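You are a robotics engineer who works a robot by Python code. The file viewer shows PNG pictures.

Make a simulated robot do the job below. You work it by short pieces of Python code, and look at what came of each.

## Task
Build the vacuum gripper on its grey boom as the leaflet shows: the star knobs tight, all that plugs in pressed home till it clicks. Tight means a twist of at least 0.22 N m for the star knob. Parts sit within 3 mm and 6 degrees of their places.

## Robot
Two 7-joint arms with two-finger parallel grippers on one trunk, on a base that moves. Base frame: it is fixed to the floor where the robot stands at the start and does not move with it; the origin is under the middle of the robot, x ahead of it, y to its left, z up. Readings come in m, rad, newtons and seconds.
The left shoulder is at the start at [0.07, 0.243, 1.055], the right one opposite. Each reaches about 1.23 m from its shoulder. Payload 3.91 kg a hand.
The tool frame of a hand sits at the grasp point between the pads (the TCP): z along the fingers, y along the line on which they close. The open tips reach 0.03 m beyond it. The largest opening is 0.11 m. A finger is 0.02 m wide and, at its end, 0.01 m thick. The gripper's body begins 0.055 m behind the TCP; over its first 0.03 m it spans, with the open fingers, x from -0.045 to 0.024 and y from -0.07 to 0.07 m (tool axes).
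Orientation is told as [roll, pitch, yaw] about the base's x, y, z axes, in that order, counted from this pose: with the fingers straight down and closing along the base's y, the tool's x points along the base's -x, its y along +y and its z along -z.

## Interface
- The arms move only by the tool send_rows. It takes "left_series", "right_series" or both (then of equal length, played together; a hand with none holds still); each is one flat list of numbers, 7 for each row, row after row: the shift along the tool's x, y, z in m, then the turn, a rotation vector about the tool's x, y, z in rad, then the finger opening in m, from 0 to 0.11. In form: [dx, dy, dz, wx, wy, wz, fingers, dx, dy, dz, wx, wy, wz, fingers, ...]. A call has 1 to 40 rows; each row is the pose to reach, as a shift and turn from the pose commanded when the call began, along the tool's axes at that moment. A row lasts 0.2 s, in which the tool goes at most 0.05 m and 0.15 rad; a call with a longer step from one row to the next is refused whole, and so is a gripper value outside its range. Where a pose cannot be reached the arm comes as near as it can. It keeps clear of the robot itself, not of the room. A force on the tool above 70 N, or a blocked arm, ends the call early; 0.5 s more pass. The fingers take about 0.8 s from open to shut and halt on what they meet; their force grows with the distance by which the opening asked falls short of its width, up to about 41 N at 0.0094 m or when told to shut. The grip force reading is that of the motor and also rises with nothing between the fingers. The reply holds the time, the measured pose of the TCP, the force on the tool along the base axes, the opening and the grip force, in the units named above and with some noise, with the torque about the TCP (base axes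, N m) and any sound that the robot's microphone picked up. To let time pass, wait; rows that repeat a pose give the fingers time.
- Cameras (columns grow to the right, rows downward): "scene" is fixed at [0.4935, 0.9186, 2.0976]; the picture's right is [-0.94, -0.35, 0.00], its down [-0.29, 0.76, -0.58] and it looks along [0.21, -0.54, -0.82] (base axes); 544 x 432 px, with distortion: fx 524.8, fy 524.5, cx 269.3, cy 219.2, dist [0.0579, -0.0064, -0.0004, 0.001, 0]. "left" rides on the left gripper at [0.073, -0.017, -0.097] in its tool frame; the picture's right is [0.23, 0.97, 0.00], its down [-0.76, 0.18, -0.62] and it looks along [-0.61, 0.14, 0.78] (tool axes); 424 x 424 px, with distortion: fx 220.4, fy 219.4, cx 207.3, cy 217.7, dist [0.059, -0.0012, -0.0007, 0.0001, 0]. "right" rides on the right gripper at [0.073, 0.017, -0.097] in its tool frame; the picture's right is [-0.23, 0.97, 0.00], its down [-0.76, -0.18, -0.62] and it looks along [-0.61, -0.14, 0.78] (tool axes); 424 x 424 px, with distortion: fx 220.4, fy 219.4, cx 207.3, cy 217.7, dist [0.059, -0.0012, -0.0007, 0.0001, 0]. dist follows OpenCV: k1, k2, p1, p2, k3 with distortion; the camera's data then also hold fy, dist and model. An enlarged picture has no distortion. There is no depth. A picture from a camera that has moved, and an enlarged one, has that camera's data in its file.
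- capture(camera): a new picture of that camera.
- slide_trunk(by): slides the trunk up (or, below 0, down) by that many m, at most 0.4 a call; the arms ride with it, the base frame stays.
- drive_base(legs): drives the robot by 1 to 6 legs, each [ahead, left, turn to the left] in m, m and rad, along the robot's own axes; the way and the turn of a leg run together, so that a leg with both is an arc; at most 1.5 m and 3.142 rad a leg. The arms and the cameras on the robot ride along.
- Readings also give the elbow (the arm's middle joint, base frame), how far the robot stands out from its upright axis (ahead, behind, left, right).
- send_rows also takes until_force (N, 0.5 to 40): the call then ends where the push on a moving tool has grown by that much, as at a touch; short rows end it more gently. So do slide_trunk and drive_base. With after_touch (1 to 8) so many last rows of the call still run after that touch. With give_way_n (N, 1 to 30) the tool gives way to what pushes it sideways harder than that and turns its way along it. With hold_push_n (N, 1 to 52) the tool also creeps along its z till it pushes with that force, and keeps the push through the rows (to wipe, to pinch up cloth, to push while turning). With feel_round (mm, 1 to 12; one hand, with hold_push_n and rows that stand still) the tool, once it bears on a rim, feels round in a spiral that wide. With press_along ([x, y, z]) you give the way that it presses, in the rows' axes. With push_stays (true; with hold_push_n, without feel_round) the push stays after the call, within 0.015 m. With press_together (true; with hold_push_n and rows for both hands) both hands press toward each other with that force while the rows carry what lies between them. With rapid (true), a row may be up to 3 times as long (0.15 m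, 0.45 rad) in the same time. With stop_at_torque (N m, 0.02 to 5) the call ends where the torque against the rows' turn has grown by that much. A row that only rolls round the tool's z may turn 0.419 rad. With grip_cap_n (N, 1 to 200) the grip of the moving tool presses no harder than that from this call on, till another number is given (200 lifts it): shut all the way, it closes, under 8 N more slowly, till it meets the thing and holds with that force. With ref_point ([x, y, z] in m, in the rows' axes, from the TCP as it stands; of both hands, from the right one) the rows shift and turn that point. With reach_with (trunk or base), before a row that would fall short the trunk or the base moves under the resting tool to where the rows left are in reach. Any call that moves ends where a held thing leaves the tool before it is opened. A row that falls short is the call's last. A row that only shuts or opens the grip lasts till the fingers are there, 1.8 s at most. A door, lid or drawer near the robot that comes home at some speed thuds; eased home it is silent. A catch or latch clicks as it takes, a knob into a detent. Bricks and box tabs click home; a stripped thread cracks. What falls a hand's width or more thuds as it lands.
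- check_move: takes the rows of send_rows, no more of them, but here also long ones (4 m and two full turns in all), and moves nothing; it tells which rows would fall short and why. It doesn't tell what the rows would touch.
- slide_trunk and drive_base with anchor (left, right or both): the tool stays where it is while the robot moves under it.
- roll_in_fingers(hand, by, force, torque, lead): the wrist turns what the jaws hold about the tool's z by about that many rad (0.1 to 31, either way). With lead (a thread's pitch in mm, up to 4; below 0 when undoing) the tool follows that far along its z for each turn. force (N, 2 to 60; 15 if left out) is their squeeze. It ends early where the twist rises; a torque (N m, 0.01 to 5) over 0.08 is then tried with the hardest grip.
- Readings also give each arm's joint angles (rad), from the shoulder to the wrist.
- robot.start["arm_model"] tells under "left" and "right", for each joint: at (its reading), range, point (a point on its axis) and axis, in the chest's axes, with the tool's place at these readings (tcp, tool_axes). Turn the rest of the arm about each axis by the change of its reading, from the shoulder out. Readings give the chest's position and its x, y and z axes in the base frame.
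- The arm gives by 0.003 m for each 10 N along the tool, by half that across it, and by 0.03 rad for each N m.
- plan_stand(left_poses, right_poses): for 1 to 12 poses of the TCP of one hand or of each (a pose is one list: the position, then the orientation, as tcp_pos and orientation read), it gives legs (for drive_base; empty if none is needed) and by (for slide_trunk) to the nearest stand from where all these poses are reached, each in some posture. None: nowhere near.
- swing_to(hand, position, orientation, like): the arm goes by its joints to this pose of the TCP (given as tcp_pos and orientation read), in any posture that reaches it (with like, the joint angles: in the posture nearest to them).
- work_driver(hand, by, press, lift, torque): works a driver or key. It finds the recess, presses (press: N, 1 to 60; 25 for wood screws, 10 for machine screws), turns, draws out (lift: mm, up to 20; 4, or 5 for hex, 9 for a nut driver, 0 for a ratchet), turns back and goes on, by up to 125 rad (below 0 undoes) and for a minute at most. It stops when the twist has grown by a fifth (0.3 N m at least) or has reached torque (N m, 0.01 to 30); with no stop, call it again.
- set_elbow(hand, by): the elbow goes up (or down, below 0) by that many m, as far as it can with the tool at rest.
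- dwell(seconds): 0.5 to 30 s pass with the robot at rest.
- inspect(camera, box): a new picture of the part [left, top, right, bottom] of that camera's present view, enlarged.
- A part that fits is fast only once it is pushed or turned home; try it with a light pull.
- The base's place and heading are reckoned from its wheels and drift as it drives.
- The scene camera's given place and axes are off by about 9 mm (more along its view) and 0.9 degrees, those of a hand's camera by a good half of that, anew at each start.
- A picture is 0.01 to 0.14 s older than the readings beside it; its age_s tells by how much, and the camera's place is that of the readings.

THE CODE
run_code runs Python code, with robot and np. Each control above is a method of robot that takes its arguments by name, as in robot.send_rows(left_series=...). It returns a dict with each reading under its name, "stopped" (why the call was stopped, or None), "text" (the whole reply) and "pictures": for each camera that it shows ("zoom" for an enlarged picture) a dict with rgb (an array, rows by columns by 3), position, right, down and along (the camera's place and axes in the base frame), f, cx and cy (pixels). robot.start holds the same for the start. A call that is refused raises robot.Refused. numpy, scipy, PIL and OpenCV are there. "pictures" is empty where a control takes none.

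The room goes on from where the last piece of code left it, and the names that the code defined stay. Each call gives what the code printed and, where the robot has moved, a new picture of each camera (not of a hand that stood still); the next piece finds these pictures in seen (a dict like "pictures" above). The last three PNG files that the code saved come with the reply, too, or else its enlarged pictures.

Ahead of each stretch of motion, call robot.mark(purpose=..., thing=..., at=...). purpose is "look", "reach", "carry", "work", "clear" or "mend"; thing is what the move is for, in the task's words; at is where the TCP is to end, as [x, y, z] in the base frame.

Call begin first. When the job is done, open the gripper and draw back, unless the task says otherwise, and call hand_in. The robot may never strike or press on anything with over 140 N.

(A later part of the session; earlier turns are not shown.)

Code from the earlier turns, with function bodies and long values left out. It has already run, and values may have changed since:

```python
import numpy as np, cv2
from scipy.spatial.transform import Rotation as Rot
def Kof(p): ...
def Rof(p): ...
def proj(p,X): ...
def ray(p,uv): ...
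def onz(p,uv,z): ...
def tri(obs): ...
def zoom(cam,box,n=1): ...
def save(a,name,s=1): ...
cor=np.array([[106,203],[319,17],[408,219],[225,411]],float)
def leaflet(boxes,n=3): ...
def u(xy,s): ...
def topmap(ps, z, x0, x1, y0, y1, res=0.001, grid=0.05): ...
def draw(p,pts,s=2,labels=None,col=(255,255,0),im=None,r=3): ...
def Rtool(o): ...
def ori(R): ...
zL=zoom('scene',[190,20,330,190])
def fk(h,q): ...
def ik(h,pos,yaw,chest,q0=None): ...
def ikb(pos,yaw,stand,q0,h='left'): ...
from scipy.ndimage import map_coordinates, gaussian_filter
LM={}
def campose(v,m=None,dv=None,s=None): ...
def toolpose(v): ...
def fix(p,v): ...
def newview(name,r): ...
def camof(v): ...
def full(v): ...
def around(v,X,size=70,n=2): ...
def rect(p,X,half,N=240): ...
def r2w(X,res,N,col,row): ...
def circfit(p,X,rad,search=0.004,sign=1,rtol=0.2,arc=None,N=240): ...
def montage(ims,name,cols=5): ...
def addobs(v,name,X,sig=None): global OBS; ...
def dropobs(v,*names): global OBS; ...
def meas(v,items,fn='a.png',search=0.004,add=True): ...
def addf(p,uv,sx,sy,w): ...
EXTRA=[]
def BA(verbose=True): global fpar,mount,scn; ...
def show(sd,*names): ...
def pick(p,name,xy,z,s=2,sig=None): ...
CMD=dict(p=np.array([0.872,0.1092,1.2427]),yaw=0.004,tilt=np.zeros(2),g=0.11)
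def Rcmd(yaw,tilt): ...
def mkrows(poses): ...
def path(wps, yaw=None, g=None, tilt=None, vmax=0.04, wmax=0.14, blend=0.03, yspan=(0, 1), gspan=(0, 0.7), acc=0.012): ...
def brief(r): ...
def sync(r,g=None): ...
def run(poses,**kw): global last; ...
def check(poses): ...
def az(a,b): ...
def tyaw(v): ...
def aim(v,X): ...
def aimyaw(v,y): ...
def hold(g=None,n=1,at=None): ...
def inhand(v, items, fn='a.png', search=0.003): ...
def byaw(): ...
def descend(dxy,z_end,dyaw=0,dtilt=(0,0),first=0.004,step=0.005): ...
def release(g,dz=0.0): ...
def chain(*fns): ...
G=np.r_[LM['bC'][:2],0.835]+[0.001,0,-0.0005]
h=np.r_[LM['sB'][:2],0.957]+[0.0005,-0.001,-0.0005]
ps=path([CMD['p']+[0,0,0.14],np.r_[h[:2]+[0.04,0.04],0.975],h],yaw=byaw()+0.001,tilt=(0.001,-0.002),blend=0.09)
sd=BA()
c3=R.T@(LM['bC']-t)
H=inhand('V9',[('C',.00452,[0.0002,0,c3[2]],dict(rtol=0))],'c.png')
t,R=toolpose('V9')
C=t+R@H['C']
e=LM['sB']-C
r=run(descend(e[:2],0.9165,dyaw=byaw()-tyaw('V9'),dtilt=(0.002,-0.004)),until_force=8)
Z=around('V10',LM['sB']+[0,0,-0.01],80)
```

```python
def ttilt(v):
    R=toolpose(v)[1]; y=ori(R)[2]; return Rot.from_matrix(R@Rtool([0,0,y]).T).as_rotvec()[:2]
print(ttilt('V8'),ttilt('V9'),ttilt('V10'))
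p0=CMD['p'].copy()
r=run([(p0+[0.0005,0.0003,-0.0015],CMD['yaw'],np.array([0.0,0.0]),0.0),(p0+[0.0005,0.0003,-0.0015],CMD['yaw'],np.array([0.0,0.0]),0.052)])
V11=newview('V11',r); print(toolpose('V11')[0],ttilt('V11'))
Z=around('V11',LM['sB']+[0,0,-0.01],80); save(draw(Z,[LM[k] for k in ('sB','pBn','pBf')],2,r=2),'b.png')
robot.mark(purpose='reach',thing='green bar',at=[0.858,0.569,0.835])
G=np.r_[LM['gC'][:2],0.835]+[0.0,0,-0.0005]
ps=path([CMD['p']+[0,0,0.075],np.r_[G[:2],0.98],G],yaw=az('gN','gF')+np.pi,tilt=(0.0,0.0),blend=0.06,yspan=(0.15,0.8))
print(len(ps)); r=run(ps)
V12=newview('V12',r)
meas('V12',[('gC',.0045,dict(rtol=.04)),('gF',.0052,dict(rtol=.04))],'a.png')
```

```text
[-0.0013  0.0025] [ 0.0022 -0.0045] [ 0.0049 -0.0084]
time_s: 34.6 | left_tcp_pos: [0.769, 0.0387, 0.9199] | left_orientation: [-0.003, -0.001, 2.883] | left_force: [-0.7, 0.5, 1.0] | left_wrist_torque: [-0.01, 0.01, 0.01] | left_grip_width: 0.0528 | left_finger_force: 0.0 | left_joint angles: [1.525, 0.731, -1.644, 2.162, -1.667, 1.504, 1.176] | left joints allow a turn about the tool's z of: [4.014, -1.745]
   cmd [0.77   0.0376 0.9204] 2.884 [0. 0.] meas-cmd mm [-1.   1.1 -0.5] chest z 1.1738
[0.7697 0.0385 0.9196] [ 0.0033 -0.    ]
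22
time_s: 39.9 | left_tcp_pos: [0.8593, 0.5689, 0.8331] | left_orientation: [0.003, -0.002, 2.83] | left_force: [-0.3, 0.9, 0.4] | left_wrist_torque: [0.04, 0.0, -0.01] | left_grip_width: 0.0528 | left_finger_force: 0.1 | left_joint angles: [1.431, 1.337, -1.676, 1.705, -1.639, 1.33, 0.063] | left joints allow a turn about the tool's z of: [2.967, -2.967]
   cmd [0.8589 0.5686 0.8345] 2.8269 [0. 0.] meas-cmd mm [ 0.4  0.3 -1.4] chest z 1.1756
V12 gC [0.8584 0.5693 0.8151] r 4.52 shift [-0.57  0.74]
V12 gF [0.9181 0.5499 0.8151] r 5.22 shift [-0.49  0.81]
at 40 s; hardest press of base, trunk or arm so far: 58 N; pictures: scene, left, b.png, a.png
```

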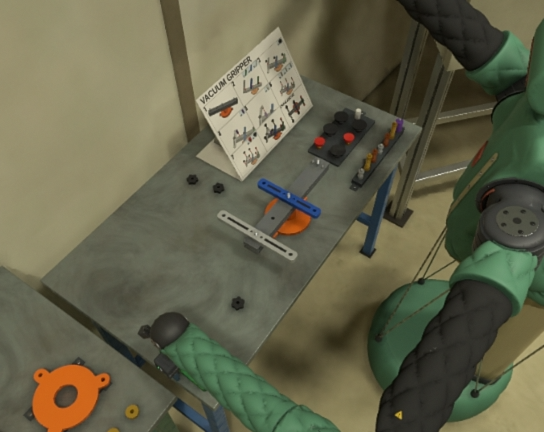

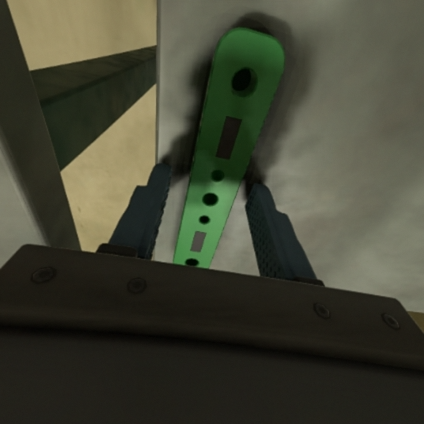

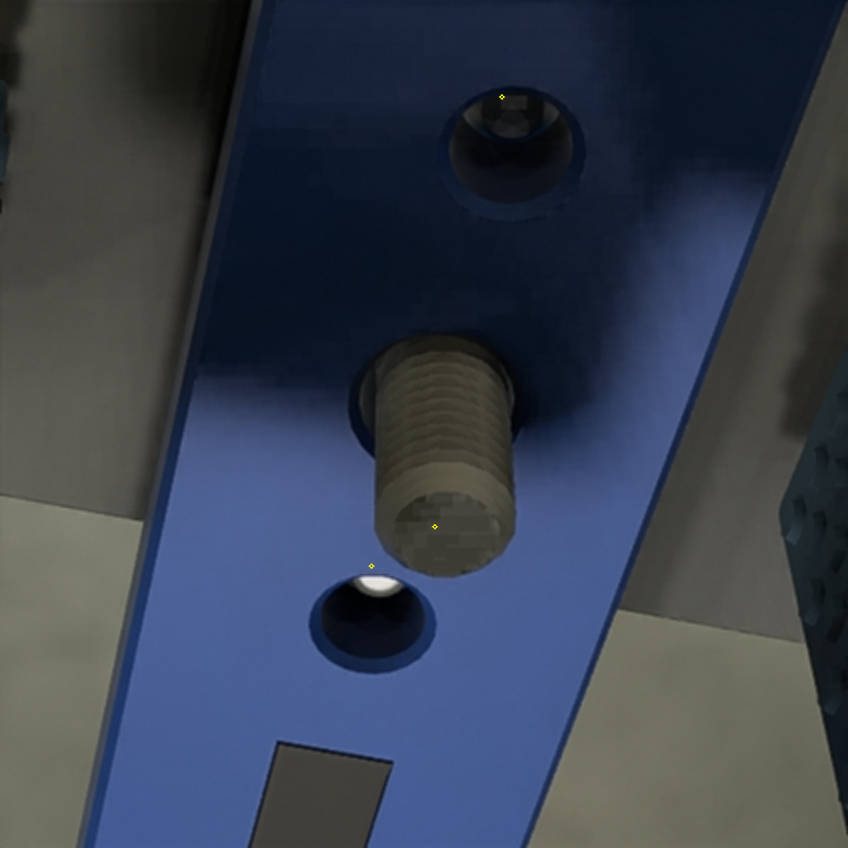

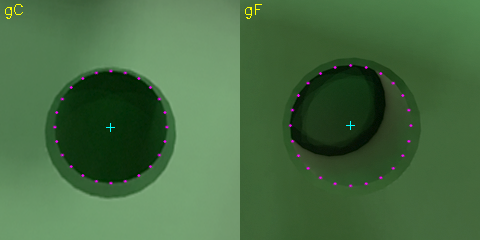

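```python
sd=BA(False)
t,R=toolpose('V12'); c3=R.T@(LM['gC']-t); print('before',c3,ttilt('V12'))
r=run(hold(0.0))
robot.mark(purpose='carry',thing='green bar onto the boom',at=[0.730,-0.116,0.918])
h=np.r_[LM['sG'][:2],0.956]+[-0.0005,0,0]
ps=path([CMD['p']+[0,0,0.145],np.r_[h[:2]+[0.008,0.05],0.975],h],yaw=byaw(),tilt=(-0.002,0.003),blend=0.09); print(len(ps))
r=run(ps)
V13=newview('V13',r)
H=inhand('V13',[('C',.0045,[c3[0],0,c3[2]],dict(rtol=.02)),('P1',.0033,[c3[0]+.017,0,c3[2]],dict(rtol=.02)),('P2',.0033,[c3[0]-.017,0,c3[2]],dict(rtol=.02))],'c.png')
Z=around('V13',LM['sB']); save(draw(Z,[LM[k] for k in ('sB','pBn','pBf')],2,r=2),'b.png')
t,R=toolpose('V13'); L=np.linalg.norm(LM['gF']-LM['gN'])/2
o=meas('S',[('e1',.0051,dict(X=t+R@(H['C']+[L,0,0]),rtol=.05)),('e2',.0051,dict(X=t+R@(H['C']-[L,0,0]),rtol=.05))],'a.png',add=False)
print(t,ttilt('V13'),t+R@H['C']-LM['sG'])
```

```text
before [-0.0012 -0.      0.0182] [-0.0024  0.002 ]
time_s: 40.7 | left_tcp_pos: [0.8598, 0.5691, 0.8331] | left_orientation: [0.005, -0.002, 2.83] | left_force: [-0.1, 0.5, -0.1] | left_mean force: [-0.18, 0.19, 0.46] | left_wrist_torque: [-0.02, 0.07, -0.03] | left_grip_width: 0.0296 | left_finger_force: 41.5 | left_joint angles: [1.431, 1.337, -1.676, 1.703, -1.637, 1.332, 0.061] | left joints allow a turn about the tool's z of: [2.967, -2.967]
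   cmd [0.8589 0.5686 0.8345] 2.8269 [0. 0.] meas-cmd mm [ 0.9  0.5 -1.4] chest z 1.1756
24
time_s: 46.7 | left_tcp_pos: [0.7295, -0.1163, 0.9543] | left_orientation: [0.002, -0.008, 2.882] | left_force: [0.2, -0.1, -1.5] | left_wrist_torque: [0.0, 0.01, 0.01] | left_grip_width: 0.0295 | left_finger_force: 41.3 | left_joint angles: [1.56, 0.431, -1.609, 2.11, -1.602, 1.536, 1.419] | left joints allow a turn about the tool's z of: [4.363, -1.571]
   cmd [ 0.7296 -0.1164  0.956 ] 2.8851 [-0.002  0.003] meas-cmd mm [-0.1  0.1 -1.7] chest z 1.174
V13 C [ 0.7288 -0.1159  0.9366] r 4.65 shift [0.29 0.13]
V13 P1 [ 0.745  -0.1203  0.9364] r 3.34 shift [0.06 0.08]
V13 P2 [ 0.7123 -0.1116  0.9367] r 3.32 shift [0.21 0.05]
  tool C [-0.97 -0.2  18.22]
  tool P1 [15.82 -0.09 18.22]
  tool P2 [-18.02  -0.1   18.22]
S e1 [ 0.7866 -0.1344  0.9361] r 5.29 shift [-2.97 -2.46]
S e2 [ 0.6682 -0.0995  0.9371] r 5.05 shift [0.14 0.3 ]
[ 0.7299 -0.1163  0.9548] [-0.0002  0.0085] [-0.0013  0.0005  0.023 ]
at 47 s; hardest press of base, trunk or arm so far: 58 N; pictures: scene, left, c.png, b.png, a.png
```

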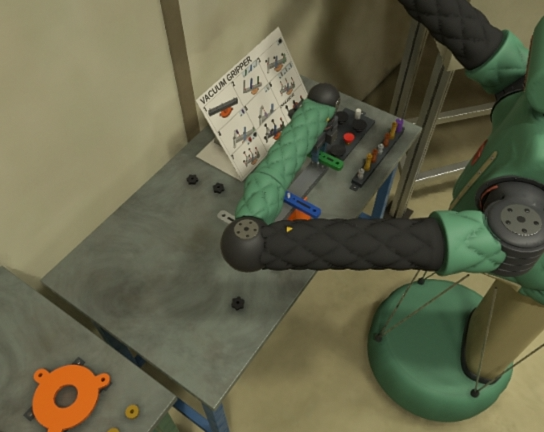

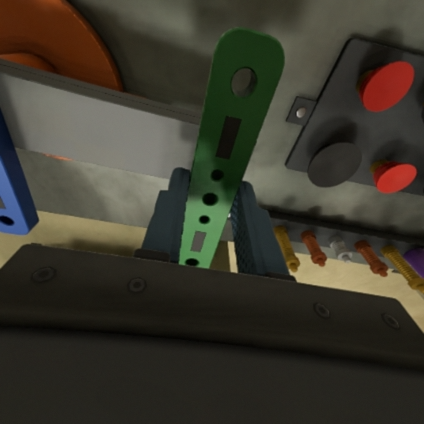

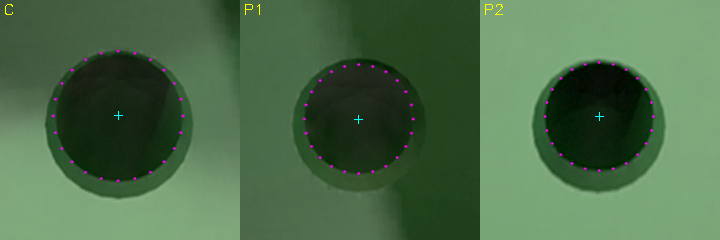

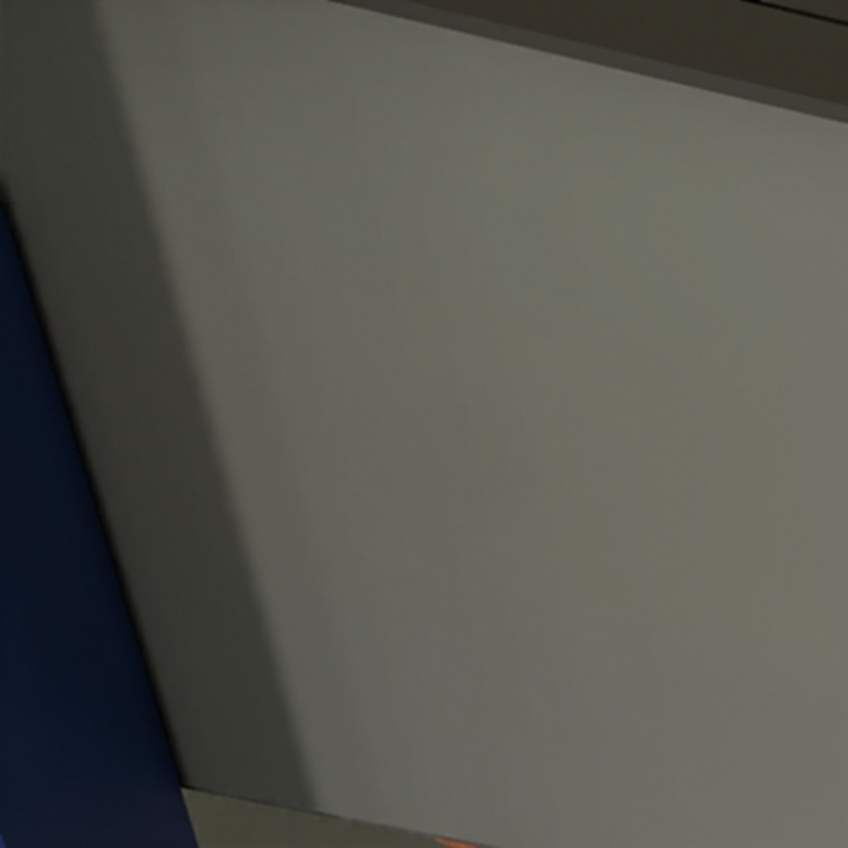

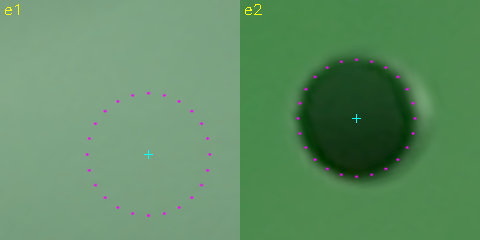

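```python
TILES={}
def tiles(v,boxes):
    TILES.setdefault(v,[]); 
    for b in boxes: TILES[v].append(zoom(camof(v),b,2))
tiles('V13',[[345,48,424,127],[298,125,377,204],[345,135,424,214],[265,215,344,294],[325,220,404,299],[345,225,424,304],[270,80,349,159]])
t,R=toolpose('V13'); e=LM['sG']-(t+R@H['C'])+[-0.0002,-0.0001,0]
r=run(descend(e[:2],0.9155,dyaw=byaw()-tyaw('V13'),dtilt=(-0.002,-0.0065)),until_force=8)
V14=newview('V14',r); print(toolpose('V14')[0],ttilt('V14'))
Z=around('V14',LM['sG']+[0,0,-0.01],80); save(draw(Z,[LM[k] for k in ('sG','pGn','pGf')],2,r=2),'b.png')
```

```text
time_s: 49.3 | left_tcp_pos: [0.7316, -0.1162, 0.9193] | left_orientation: [0.007, 0.003, 2.885] | left_force: [0.7, -2.6, -0.6] | left_wrist_torque: [-0.05, -0.01, 0.06] | left_grip_width: 0.0295 | left_finger_force: 40.9 | left_joint angles: [1.518, 0.431, -1.642, 2.105, -1.672, 1.506, 1.419] | left joints allow a turn about the tool's z of: [4.363, -1.571] | stopped in row 9 (left hand): the force on the tool changed by as much as was asked; the commanded pose now lies on the row's line, as far along as the tool got
   cmd [ 0.7316 -0.1162  0.9193] 2.885 [-0.0075 -0.0011] meas-cmd mm [0. 0. 0.] chest z 1.174
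[ 0.731  -0.1165  0.9192] [-0.0078 -0.0012]
at 49 s; hardest press of base, trunk or arm so far: 58 N; pictures: scene, left, b.png
```

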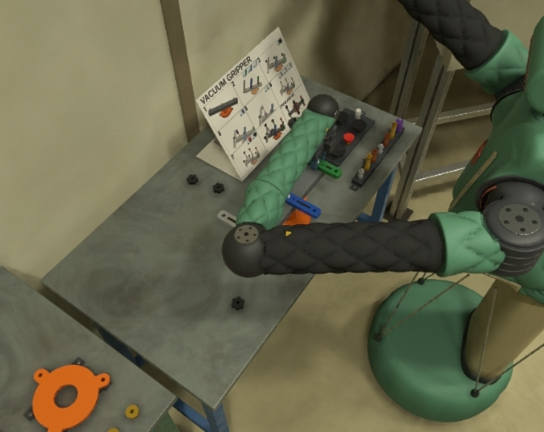

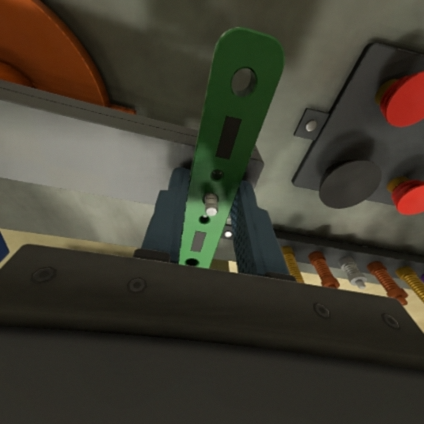

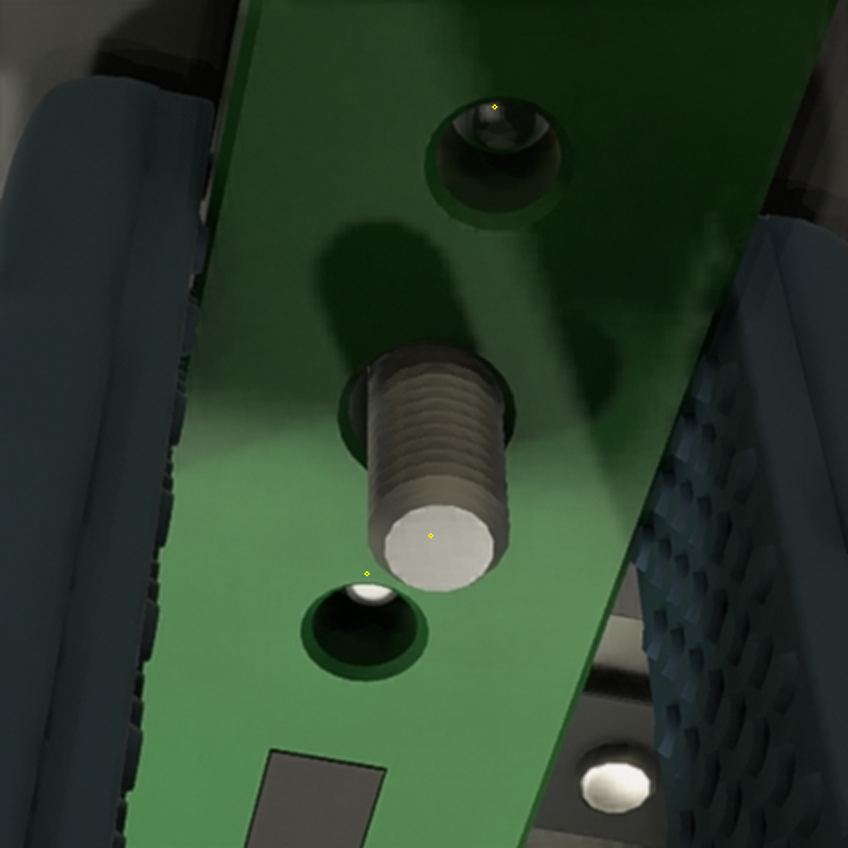

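```python
pick(Z,'sG',(439,548),0)
tiles('V14',[[310,145,389,224],[265,215,344,294],[325,225,404,304]])
sd=BA(); show(sd,'sW','sB','sG','kA','kB','kC')
def lobes(p,X):
    im,res=rect(p,X,0.028,400); g=gaussian_filter(im.astype(float).mean(2),2)
    th=np.radians(np.arange(360)); rr=np.arange(0.012,0.026,0.0001)
    rows=199.5-np.outer(rr,np.cos(th))/res; cols=199.5-np.outer(rr,np.sin(th))/res
    pr=map_coordinates(g,[rows,cols],order=1); e=rr[np.abs(np.gradient(pr,axis=0)).argmax(0)]
    return (255*(im/255.)**0.6).astype(np.uint8),e
ims=[];KA={}
for k in ('kA','kB','kC'):
    X=LM[k]+[0,0,0.0005]; im,e=lobes(around('S',X,50,3),X); th=np.radians(np.arange(360))
    cam=full('S')['position']-X; a0=np.arctan2(cam[1],cam[0]); far=np.cos(th-a0)<0
    A=np.c_[np.ones(360),np.cos(6*th),np.sin(6*th)]; co=np.linalg.lstsq(A[far],e[far],rcond=None)[0]
    ph=np.arctan2(co[2],co[1])/6; KA[k]=ph; print(k,co,np.degrees(ph),e[far].min(),e[far].max())
    for j in range(6):
        a=ph+j*np.pi/3; cv2.line(im,(200,200),(int(199.5-170*np.sin(a)),int(199.5-170*np.cos(a))),(255,0,255),1)
    ims.append(im)
montage(ims,'a.png')
```

```text
mount [ 0.99 -1.77  0.52  1.76 -6.98  3.17] sd [0.48 0.24 0.89 1.07 1.67 1.15]
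scene [-2.3  8.8 -3.6  1.2 -8.4 -9.7] fpar [-0.19  0.86 -0.04] fres [-0.   0.2 -0.1  0.4 -0.2  0.1  0.  -0.   0.2 -0.2 -0.2 -0.2  0.1 -0.2]
V8 [-0.02  1.01  0.01  0.06  0.   -0.  ]
V9 [-0.05  0.04 -0.13 -0.    0.05 -0.18]
V12 [ 0.26 -0.25 -0.09 -0.02 -0.03 -0.12]
V14 [ 0.34  0.19 -0.26  0.   -0.01 -0.  ]
rms 0.26819840947463425 outliers []
sW [0.8109 0.192  0.9136] [0.4 0.3 1. ]
sB [0.7704 0.0377 0.9137] [0.4 0.3 1. ]
sG [ 0.7299 -0.1166  0.9136] [0.5 0.5 1. ]
kA [1.1012 0.0101 0.8153] [0.6 0.5 1. ]
kB [1.0088 0.0138 0.8153] [0.6 0.6 1.1]
kC [0.8011 0.3625 0.8153] [0.5 0.4 1. ]
kA [ 0.0165 -0.0007  0.0016] 18.962316954170593 0.014499999999999985 0.01859999999999996
kB [0.0167 0.0013 0.0009] 5.963395911219648 0.014499999999999985 0.01879999999999996
kC [ 0.0167 -0.0005 -0.0018] -17.75978883386356 0.014599999999999985 0.01889999999999996
at 49 s; hardest press of base, trunk or arm so far: 58 N; pictures: a.png
```

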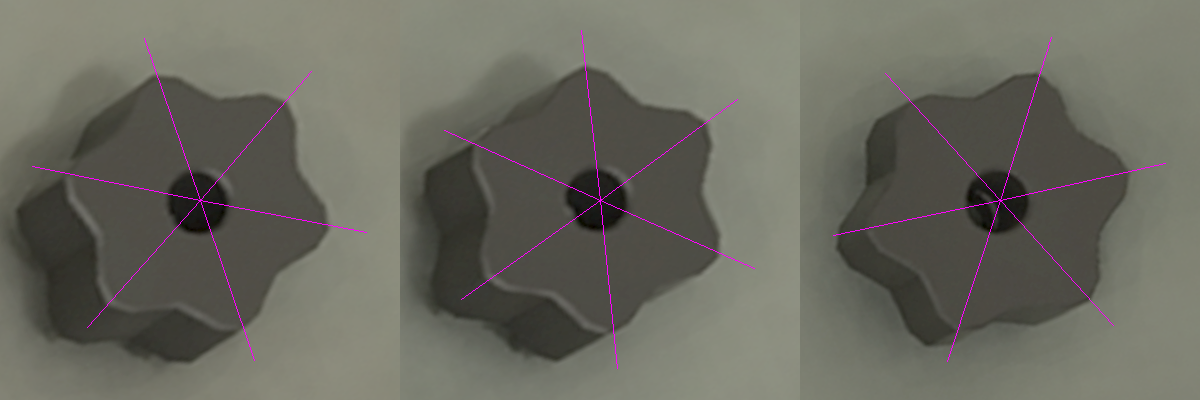

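```python
zLf=fix(zL,'S'); Bq=onz(zLf,cor[[3,2]],0.801); d=Bq[1]-Bq[0]; d/=np.linalg.norm(d); Tq=[]
for i in (0,1):
    rr=ray(zLf,cor[i])[0]; t=((Bq[i]-zLf['position'])@d)/(rr@d); Tq.append(zLf['position']+t*rr)
print(Bq,Tq)
a,b=np.meshgrid(np.linspace(0,1,85),np.linspace(0,1,60)); LEAF=Bq[0]+a.reshape(-1,1)*(Bq[1]-Bq[0])+b.reshape(-1,1)*(Tq[0]-Bq[0])
def boxd(P,lo,hi): return np.linalg.norm(np.maximum(np.maximum(np.array(lo)-P,P-np.array(hi)),0),axis=1).min()
def clear(ps,P):
    out=[]
    for p,y,tl,g in ps:
        Q=(P-p)@Rcmd(y,tl)
        out.append([boxd(Q,[-.011,-g/2-.022,-.055],[.011,g/2+.022,.03]),boxd(Q,[-.045,-.07,-.085],[.024,.07,-.055]),boxd(Q,[-.055,-.075,-.15],[.04,.075,-.085]),boxd(Q,[.03,-.045,-.13],[.105,.015,-.075]),np.linalg.norm(Q-[0,0,-.19],axis=1).min()-.06])
    return np.round(np.min(out,0),3)
yB=KA['kB']+np.radians(240); G=np.r_[LM['kB'][:2],0.8355]
ps=chain(lambda:release(0.054),lambda:path([CMD['p']+[0,0,0.07],[0.92,0.05,0.99],np.r_[G[:2]+[0,0.004],0.95],np.r_[G[:2],0.875]],yaw=yB,tilt=(0,0),blend=0.05,yspan=(0.12,0.8)))
print(len(ps),clear(ps,LEAF),clear([(G,yB,[0,0],.054)],LEAF)); check(ps)
```

```text
[[ 0.9543 -0.0457  0.801 ]
 [ 0.8448 -0.4506  0.801 ]] [array([ 1.0993, -0.0849,  1.0607]), array([ 0.991 , -0.4902,  1.0602])]
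19 [0.054 0.017 0.006 0.102 0.063] [0.057 0.021 0.006 0.099 0.048]
every row is in reach
at 49 s; hardest press of base, trunk or arm so far: 58 N; pictures: scene
```

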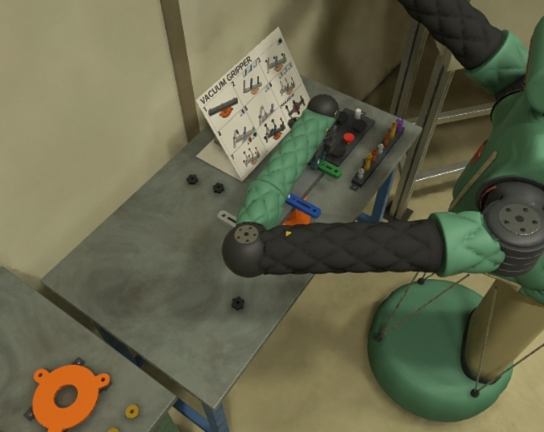

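```python
robot.mark(purpose='clear',thing='green bar',at=[0.731,-0.116,0.919])
r=run(release(0.054))
robot.mark(purpose='reach',thing='star knob',at=[1.009,0.014,0.836])
yB=np.radians(251)
ps=path([CMD['p']+[0,0,0.07],[0.92,0.06,0.99],np.r_[G[:2]+[0.007,0.024],0.96],np.r_[G[:2]+[0.005,0.015],0.89]],yaw=yB,tilt=(0,0),blend=0.05,yspan=(0.12,0.8))
print(len(ps),clear(ps,LEAF)); r=run(ps)
V15=newview('V15',r)
meas('V15',[('kB',.00425,dict(rtol=.04))],'a.png')
t,R=toolpose('V15')
Z=around('S',t+[0,0,0.07],110)
save(draw(Z,[t+R@np.array([x,y,z]) for x in (-.045,.024) for y in (-.07,.07) for z in (-.055,-.085)],2,r=3),'b.png')
```

```text
time_s: 50.1 | left_tcp_pos: [0.7303, -0.1159, 0.9182] | left_orientation: [0.007, 0.003, 2.885] | left_force: [0.2, 0.1, 0.6] | left_mean force: [0.46, -1.13, -0.04] | left_wrist_torque: [-0.02, 0.01, -0.01] | left_grip_width: 0.0544 | left_finger_force: 0.1 | left_joint angles: [1.518, 0.431, -1.642, 2.105, -1.67, 1.508, 1.417] | left joints allow a turn about the tool's z of: [4.363, -1.571]
   cmd [ 0.7316 -0.1162  0.9193] 2.885 [-0.0075 -0.0011] meas-cmd mm [-1.3  0.3 -1.1] chest z 1.174
19 [0.073 0.038 0.028 0.121 0.078]
time_s: 54.2 | left_tcp_pos: [1.0129, 0.0284, 0.8914] | left_orientation: [0.0, 0.005, -1.906] | left_force: [-0.3, 0.2, 0.4] | left_wrist_torque: [0.02, 0.0, 0.01] | left_grip_width: 0.0544 | left_finger_force: 0.1 | left_joint angles: [1.489, 0.531, -1.614, 1.557, -1.655, 1.478, 2.265] | left joints allow a turn about the tool's z of: [5.236, -0.698]
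   cmd [1.0138 0.0288 0.89  ] 4.3808 [0. 0.] meas-cmd mm [-0.9 -0.4  1.4] chest z 1.1783
V15 kB [1.0085 0.0131 0.8153] r 4.32 shift [-0.3  -0.67]
at 54 s; hardest press of base, trunk or arm so far: 58 N; pictures: scene, left, a.png, b.png
```

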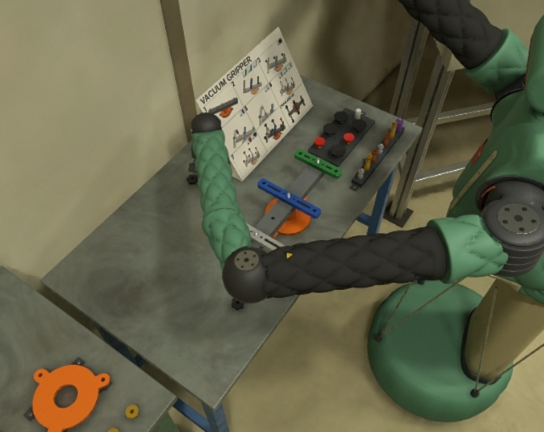

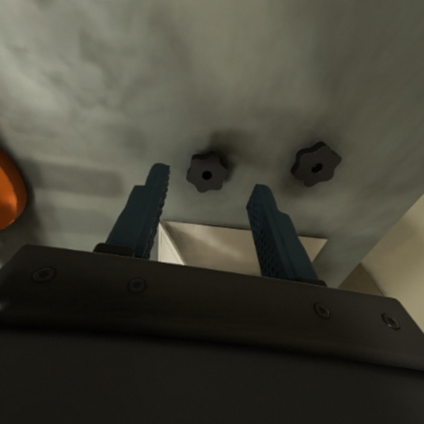

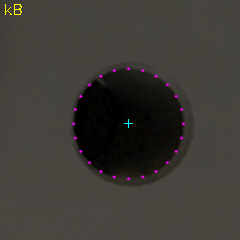

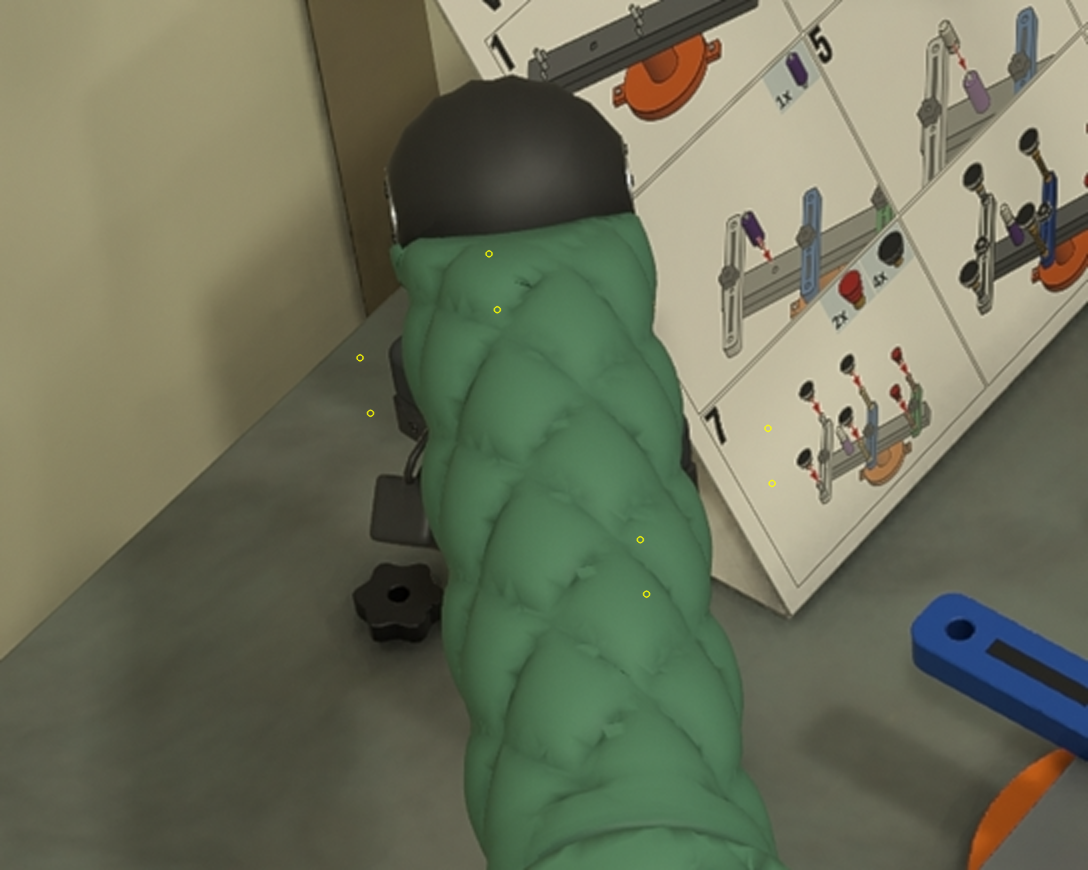

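```python
meas('V15',[('kA',.00425,dict(rtol=.04))],'a.png')
sd=BA(); show(sd,'kA','kB','sG')
tg=aim('V15',np.r_[LM['kB'][:2],0.835])
ps=path([np.r_[tg[:2],0.862],tg],yaw=aimyaw('V15',KA['kB']+np.radians(242)),tilt=CMD['tilt']-ttilt('V15'),blend=0.01,yspan=(0,0.6),acc=0.008)
print(len(ps),clear(ps,LEAF)); r=run(ps+hold(0.0,at=ps[-1]))
V16=newview('V16',r); t,R=toolpose('V16'); c3=R.T@(LM['kB']-t); print(c3,ttilt('V16'))
H=inhand('V16',[('C',.0043,c3,dict(rtol=.03))],'c.png')
```

```text
V15 kA [1.1007 0.0093 0.8153] r 4.31 shift [-0.5  -0.76]
mount [ 1.   -1.75  0.44  1.77 -6.68  3.35] sd [0.44 0.23 0.86 1.06 1.6  1.13]
scene [ -1.9   9.6  -4.    0.7  -8.4 -10.1] fpar [-0.19  0.88 -0.03] fres [-0.1  0.2 -0.2  0.4 -0.2  0.1 -0.  -0.   0.1 -0.2 -0.3 -0.3  0.  -0.2]
V9 [-0.16 -0.01 -0.16 -0.01  0.08 -0.19]
V12 [ 0.31 -0.24 -0.12 -0.02 -0.04 -0.14]
V14 [ 0.28  0.1  -0.21  0.   -0.01 -0.  ]
V15 [ 0.26  0.44  0.    0.13 -0.07  0.18]
rms 0.2690794900035445 outliers []
kA [1.1011 0.0098 0.8152] [0.4 0.4 1. ]
kB [1.0087 0.0136 0.8152] [0.4 0.4 1. ]
sG [ 0.7297 -0.1167  0.9136] [0.5 0.5 0.9]
6 [0.058 0.023 0.009 0.101 0.047]
time_s: 56.6 | left_tcp_pos: [1.0087, 0.0147, 0.8329] | left_orientation: [0.002, 0.002, -1.952] | left_force: [0.7, -0.6, 0.1] | left_wrist_torque: [0.03, 0.02, 0.02] | left_grip_width: 0.034 | left_finger_force: 41.3 | left_joint angles: [1.447, 0.503, -1.656, 1.534, -1.684, 1.415, 2.231] | left joints allow a turn about the tool's z of: [5.061, -0.698]
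   cmd [1.0097 0.0141 0.8335] 4.331 [-0.0049  0.0033] meas-cmd mm [-1.   0.6 -0.6] chest z 1.174
[-0.0008 -0.0003  0.0176] [ 0.0014 -0.002 ]
V16 C [1.0093 0.014  0.8152] r 4.33 shift [0.51 0.4 ]
  tool C [-0.2   0.03 17.6 ]
at 57 s; hardest press of base, trunk or arm so far: 58 N; pictures: scene, left, a.png, c.png
```

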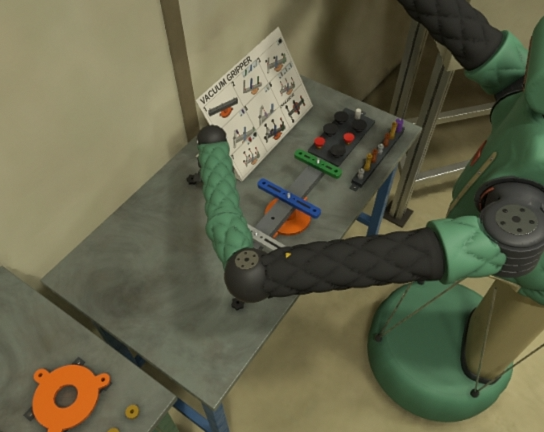

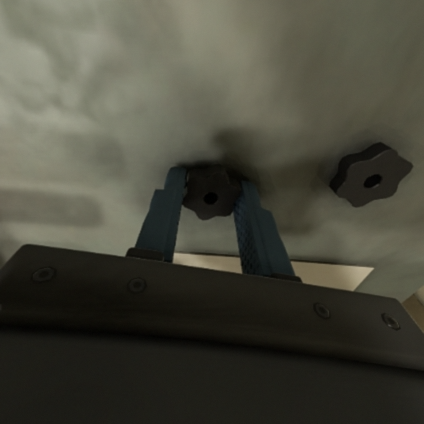

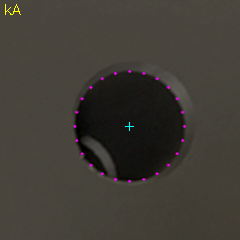

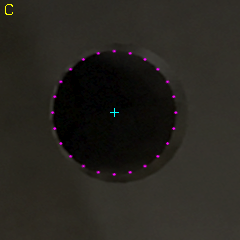

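```python
def bdir(): y=byaw(); return np.array([-np.cos(y),-np.sin(y),0])  # along the bars, away from the robot
HL=dict(W=np.linalg.norm(LM['wF']-LM['wN'])/2,B=np.linalg.norm(LM['bF']-LM['bN'])/2,G=np.linalg.norm(LM['gF']-LM['gN'])/2); print(HL)
for k in 'WBG':
    for e,sg in (('n',-1),('f',1)): LM['h'+k+e+'0']=np.r_[(LM['s'+k]+sg*HL[k]*bdir())[:2],0.8998]
meas('S',[(k,.0052,dict(rtol=.04)) for k in ('hGn0','hGf0','hBn0','hBf0')],'c.png')
robot.mark(purpose='carry',thing='star knob onto the green bar',at=[0.730,-0.117,0.945])
h=np.r_[LM['sG'][:2],0.9555]
ps=path([CMD['p']+[0.001,0.004,0.05],[0.99,0.05,0.98],[0.9,0.04,0.985],np.r_[h[:2]+[0.03,0.02],0.975],h],yaw=4.15,tilt=(0.001,-0.002),blend=0.04,yspan=(0.5,0.95))
print(len(ps),clear(ps,LEAF)); r=run(ps)
V17=newview('V17',r)
```

```text
{'W': np.float64(0.11276869989952878), 'B': np.float64(0.08786868455335088), 'G': np.float64(0.06288139048098207)}
S hGn0 [ 0.669  -0.1011  0.8998] r 5.07 shift [ 0.12 -0.4 ]
S hGf0 [ 0.7907 -0.1331  0.8998] r 5.05 shift [ 0.2  -0.35]
S hBn0 [0.6854 0.0603 0.8998] r 5.13 shift [0.04 0.36]
S hBf0 [0.8551 0.0148 0.8998] r 5.08 shift [-0.2  -0.42]
15 [0.06  0.024 0.01  0.101 0.05 ]
time_s: 60.3 | left_tcp_pos: [0.7292, -0.1176, 0.9537] | left_orientation: [0.003, 0.002, -2.133] | left_force: [0.1, 0.0, -0.7] | left_wrist_torque: [0.01, -0.02, -0.02] | left_grip_width: 0.034 | left_finger_force: 40.7 | left_joint angles: [1.56, 0.429, -1.609, 2.114, -1.614, 1.539, 2.69] | left joints allow a turn about the tool's z of: [5.585, -0.349]
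   cmd [ 0.7297 -0.1167  0.9555] 4.15 [ 0.001 -0.002] meas-cmd mm [-0.5 -0.9 -1.8] chest z 1.1733
at 60 s; hardest press of base, trunk or arm so far: 58 N; pictures: scene, left, c.png
```

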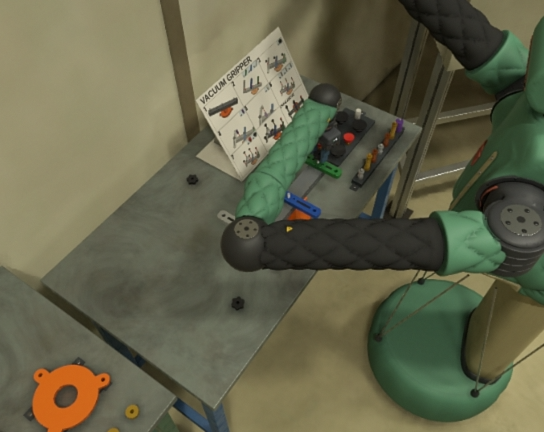

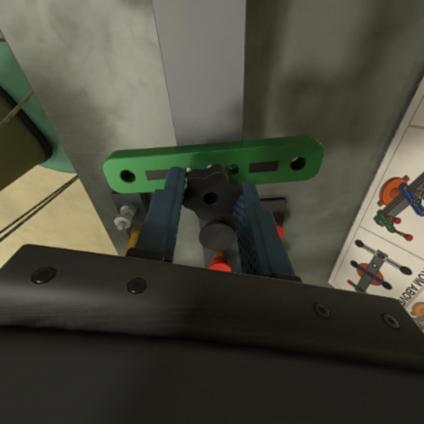

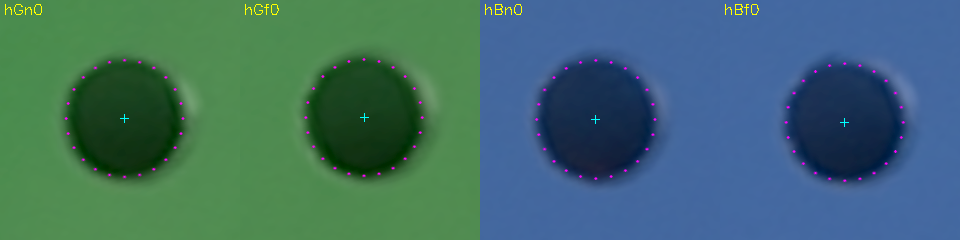

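```python
meas('V17',[(k,.0052,dict(rtol=.03)) for k in ('hGn0','hGf0')],'a.png')
tiles('V17',[[90,180,169,259],[185,205,264,284]])
EXTRA.append(lambda G:np.array([G(k)[2]-G('hGn0')[2] for k in ('hGf0','hBn0','hBf0')])/0.0003)
sd=BA(); show(sd,'sG','hGn0','hGf0')
H=inhand('V17',[('C',.0043,H['C'],dict(rtol=.03))],'c.png')
t,R=toolpose('V17'); C=t+R@(H['C']+[0,0,0.0152]); e=LM['sG']-C; print(e,ttilt('V17'))
r=run(descend(e[:2],0.938,dtilt=np.array([0.0014,-0.002])-ttilt('V17'),first=0.003,step=0.003),until_force=5)
V18=newview('V18',r); print(toolpose('V18')[0],ttilt('V18'))
Z=around('V18',LM['sG']+[0,0,0.005],80); save(draw(Z,[LM['sG']],2,r=2),'b.png')
```

```text
V17 hGn0 [ 0.6689 -0.1018  0.8998] r 5.23 shift [-0.05 -1.02]
V17 hGf0 [ 0.7906 -0.1337  0.8998] r 5.23 shift [ 0.03 -0.96]
mount [ 1.03 -1.76  0.39  1.7  -6.67  3.36] sd [0.43 0.22 0.85 1.05 1.6  1.09]
scene [ -1.7   9.8  -3.6   0.6  -8.1 -10.2] fpar [-0.18  0.9  -0.03] fres [-0.1  0.2 -0.2  0.4 -0.3  0.1 -0.  -0.   0.1 -0.2 -0.3 -0.3  0.  -0.2]
V12 [ 0.29 -0.18 -0.13 -0.02 -0.04 -0.13]
V14 [ 0.23  0.01 -0.17  0.   -0.01  0.  ]
V15 [ 0.24  0.38  0.02  0.11 -0.06  0.18]
V17 [ 0.16  0.22 -0.16  0.04 -0.04  0.  ]
rms 0.2555037982095915 outliers []
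sG [ 0.7297 -0.1168  0.9137] [0.4 0.4 0.9]
hGn0 [ 0.669  -0.1015  0.8996] [0.5 0.6 1.2]
hGf0 [ 0.7908 -0.1335  0.8996] [0.5 0.7 1.2]
V17 C [ 0.7291 -0.1178  0.9361] r 4.33 shift [0.01 0.  ]
  tool C [-0.19  0.03 17.6 ]
[ 0.0005  0.0009 -0.0073] [ 0.0001 -0.0038]
time_s: 61.7 | left_tcp_pos: [0.7301, -0.1158, 0.9463] | left_orientation: [0.003, 0.002, -2.133] | left_force: [0.0, -0.9, -0.3] | left_wrist_torque: [-0.03, 0.0, -0.02] | left_grip_width: 0.034 | left_finger_force: 41.4 | left_joint angles: [1.55, 0.431, -1.616, 2.112, -1.628, 1.532, 2.688] | left joints allow a turn about the tool's z of: [5.585, -0.349] | stopped in row 5 (left hand): the force on the tool changed by as much as was asked; the commanded pose now lies on the row's line, as far along as the tool got
   cmd [ 0.7301 -0.1158  0.9463] 4.1502 [ 0.0001 -0.0036] meas-cmd mm [0. 0. 0.] chest z 1.1734
[ 0.7306 -0.1162  0.9458] [-0.0001 -0.0022]
at 62 s; hardest press of base, trunk or arm so far: 58 N; pictures: scene, left, a.png, c.png, b.png
```

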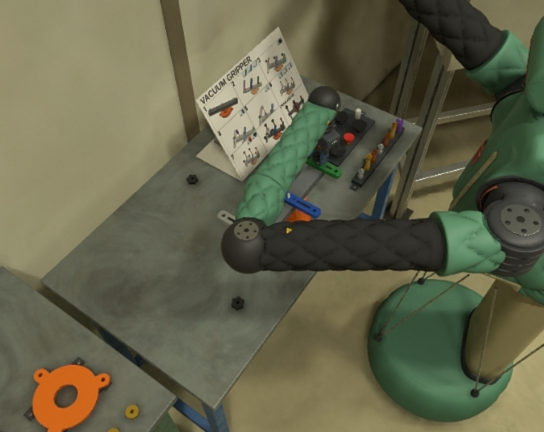

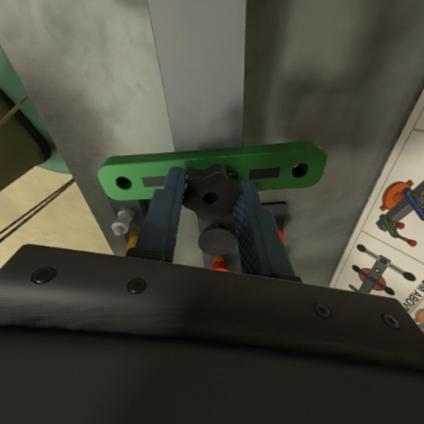

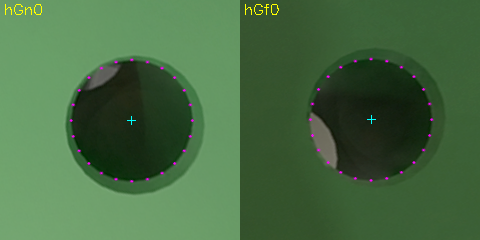

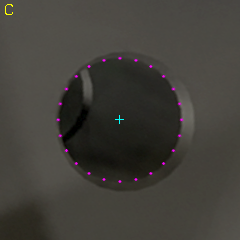

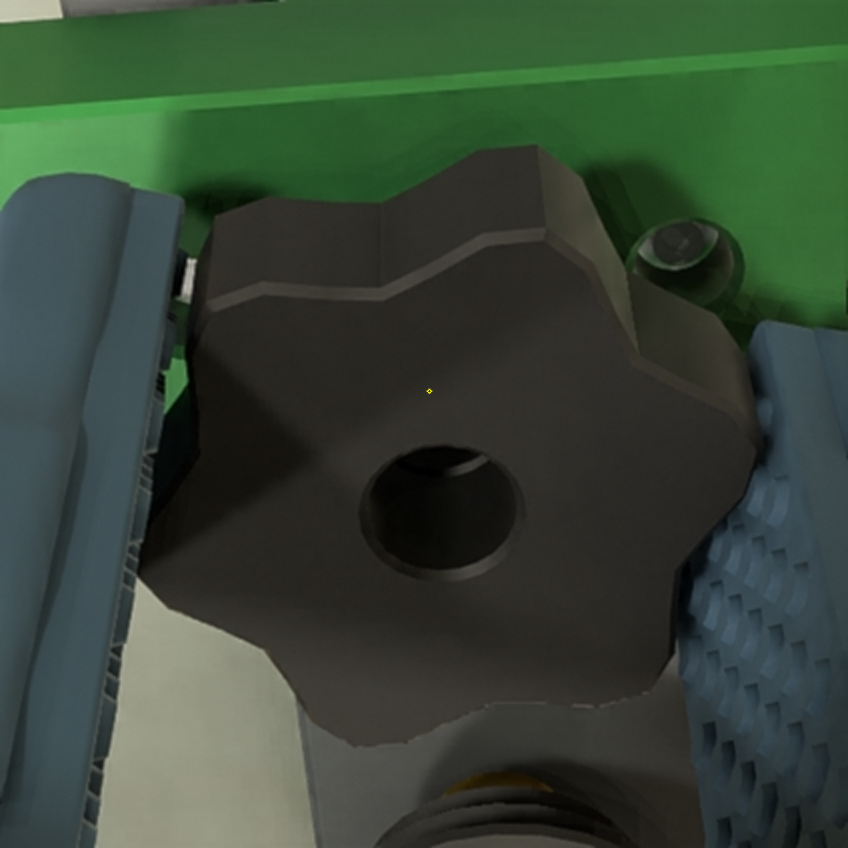

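```python
meas('V18',[(k,.0052,dict(rtol=.03)) for k in ('hGn0','hGf0')],'a.png')
sd=BA(False)
H=inhand('V18',[('C',.0043,H['C'],dict(rtol=.03))],'c.png')
t,R=toolpose('V18'); C=t+R@(H['C']+[0,0,0.0152]); e=LM['sG']-C; print(t,e,ttilt('V18'))
Z=around('S',LM['sG'],45); save(draw(Z,[LM['sG'],C],2,r=2),'b.png')
```

```text
V18 hGn0 [ 0.669  -0.1012  0.8996] r 5.22 shift [0.01 0.38]
V18 hGf0 [ 0.791  -0.1329  0.8996] r 5.25 shift [0.24 0.57]
V18 C [ 0.7304 -0.1167  0.9282] r 4.33 shift [-0.01 -0.01]
  tool C [-0.2   0.02 17.6 ]
[ 0.7304 -0.1165  0.9458] [-0.0007 -0.0001  0.0007] [-0.0002 -0.0024]
at 62 s; hardest press of base, trunk or arm so far: 58 N; pictures: a.png, c.png, b.png
```

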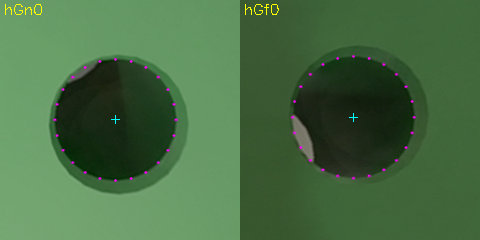

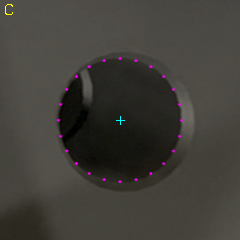

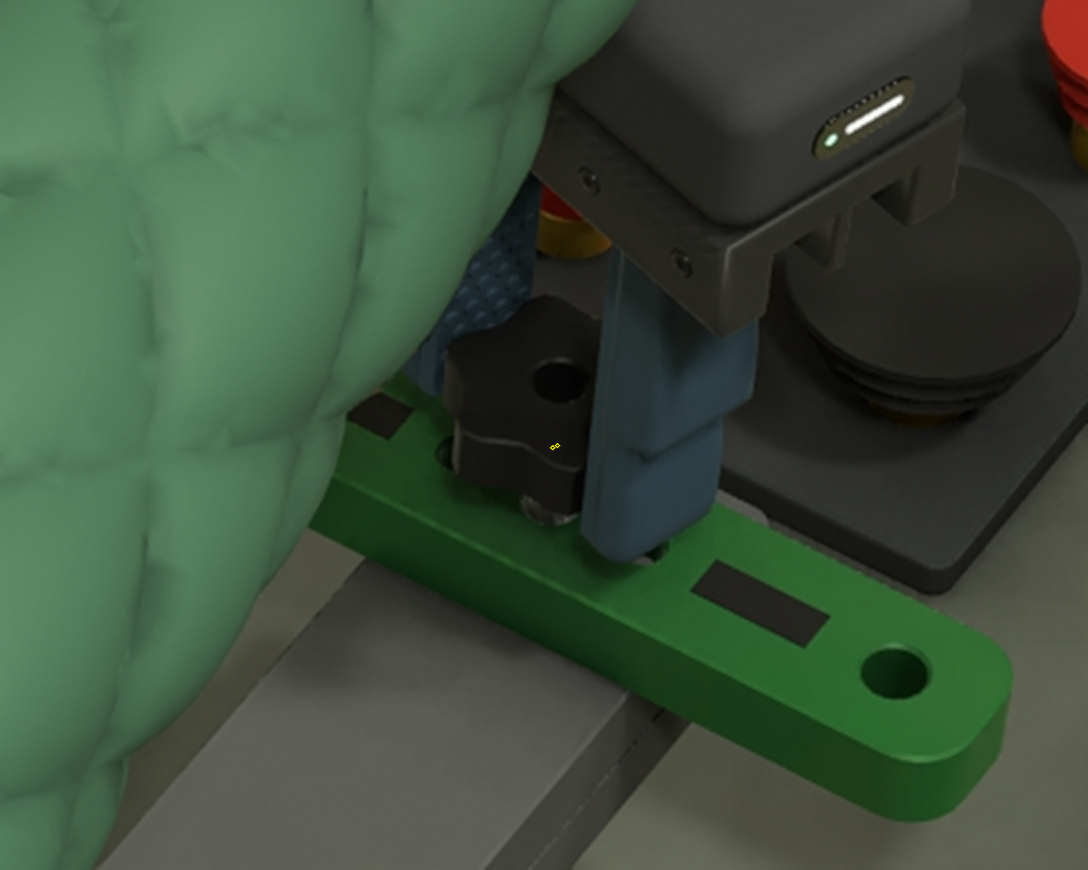

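```python
robot.mark(purpose='work',thing='screw the star knob down on the green bar',at=[0.730,-0.117,0.934])
p0=CMD['p']+[-0.0007,-0.0001,0]
r=run([(p0,CMD['yaw'],CMD['tilt'],0.0),(p0-[0,0,0.002],CMD['yaw'],CMD['tilt'],0.0),(p0-[0,0,0.004],CMD['yaw'],CMD['tilt'],0.0)],until_force=6)
V19=newview('V19',r)
meas('V19',[(k,.0052,dict(rtol=.03)) for k in ('hGn0','hGf0')],'a.png')
sd=BA(False)
t,R=toolpose('V19'); C=t+R@(H['C']+[0,0,0.0152]); e=LM['sG']-C; print(t,e,ttilt('V19'))
```

```text
time_s: 63.1 | left_tcp_pos: [0.728, -0.1164, 0.945] | left_orientation: [0.007, 0.004, -2.135] | left_force: [2.7, -1.4, 1.2] | left_wrist_torque: [-0.08, -0.06, 0.01] | left_grip_width: 0.034 | left_finger_force: 40.8 | left_joint angles: [1.55, 0.429, -1.618, 2.117, -1.635, 1.532, 2.693] | left joints allow a turn about the tool's z of: [5.585, -0.349] | stopped in row 3 (left hand): the force on the tool changed by as much as was asked; the commanded pose now lies on the row's line, as far along as the tool got
   cmd [ 0.728  -0.1164  0.945 ] 4.1482 [-0.0004 -0.0081] meas-cmd mm [0. 0. 0.] chest z 1.1734
V19 hGn0 [ 0.6685 -0.1011  0.8998] r 5.21 shift [-0.59  0.26]
V19 hGf0 [ 0.7901 -0.1331  0.8998] r 5.24 shift [-0.64  0.08]
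[ 0.7288 -0.117   0.9452] [0.0006 0.0004 0.0012] [-0.0005 -0.0087]
at 63 s; hardest press of base, trunk or arm so far: 58 N; pictures: scene, a.png
```

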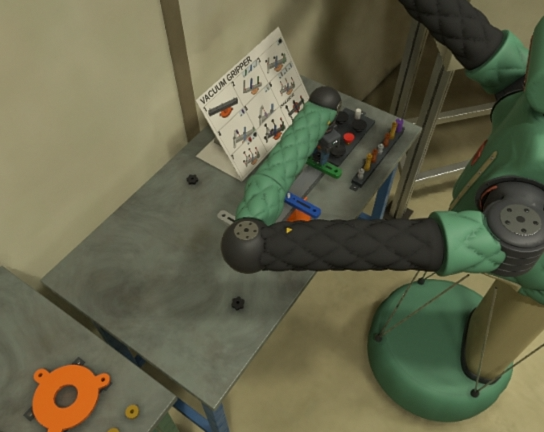

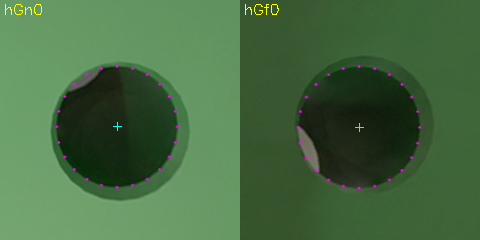

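```python
def turnrows(total,dp=(0,0,0),dtilt=(0,0),step=0.38):
    p=CMD['p']+np.array(dp); tl=CMD['tilt']+np.array(dtilt); n=int(np.ceil((total-0.12)/step))
    return [(p,CMD['yaw']-a,tl,CMD['g']) for a in np.linspace(0.12,total,n+1)]
ps=turnrows(4.8,(0.0005,0.0003,0),(0.001,0.005))
r=run(ps,hold_push_n=4,stop_at_torque=0.25)
V20=newview('V20',r); print(toolpose('V20')[0],ttilt('V20'))
Z=around('V20',LM['sG']+[0,0,0.005],80); save(draw(Z,[LM['sG']],2,r=2),'b.png')
```

```text
time_s: 67.2 | left_tcp_pos: [0.7301, -0.1178, 0.9377] | left_orientation: [0.003, 0.001, -0.647] | left_force: [-0.2, -6.4, 3.0] | left_wrist_torque: [-0.27, -0.08, 0.05] | left_grip_width: 0.034 | left_finger_force: 40.9 | left_joint angles: [1.564, 0.428, -1.648, 2.108, -1.627, 1.506, -2.108] | left joints allow a turn about the tool's z of: [0.873, -5.061]
   cmd [ 0.7301 -0.1178  0.9377] -0.647 [ 0.003 -0.001] meas-cmd mm [0. 0. 0.] chest z 1.1735
[ 0.7304 -0.1176  0.938 ] [ 0.0032 -0.0004]
at 67 s; hardest press of base, trunk or arm so far: 58 N; pictures: scene, left, b.png
```

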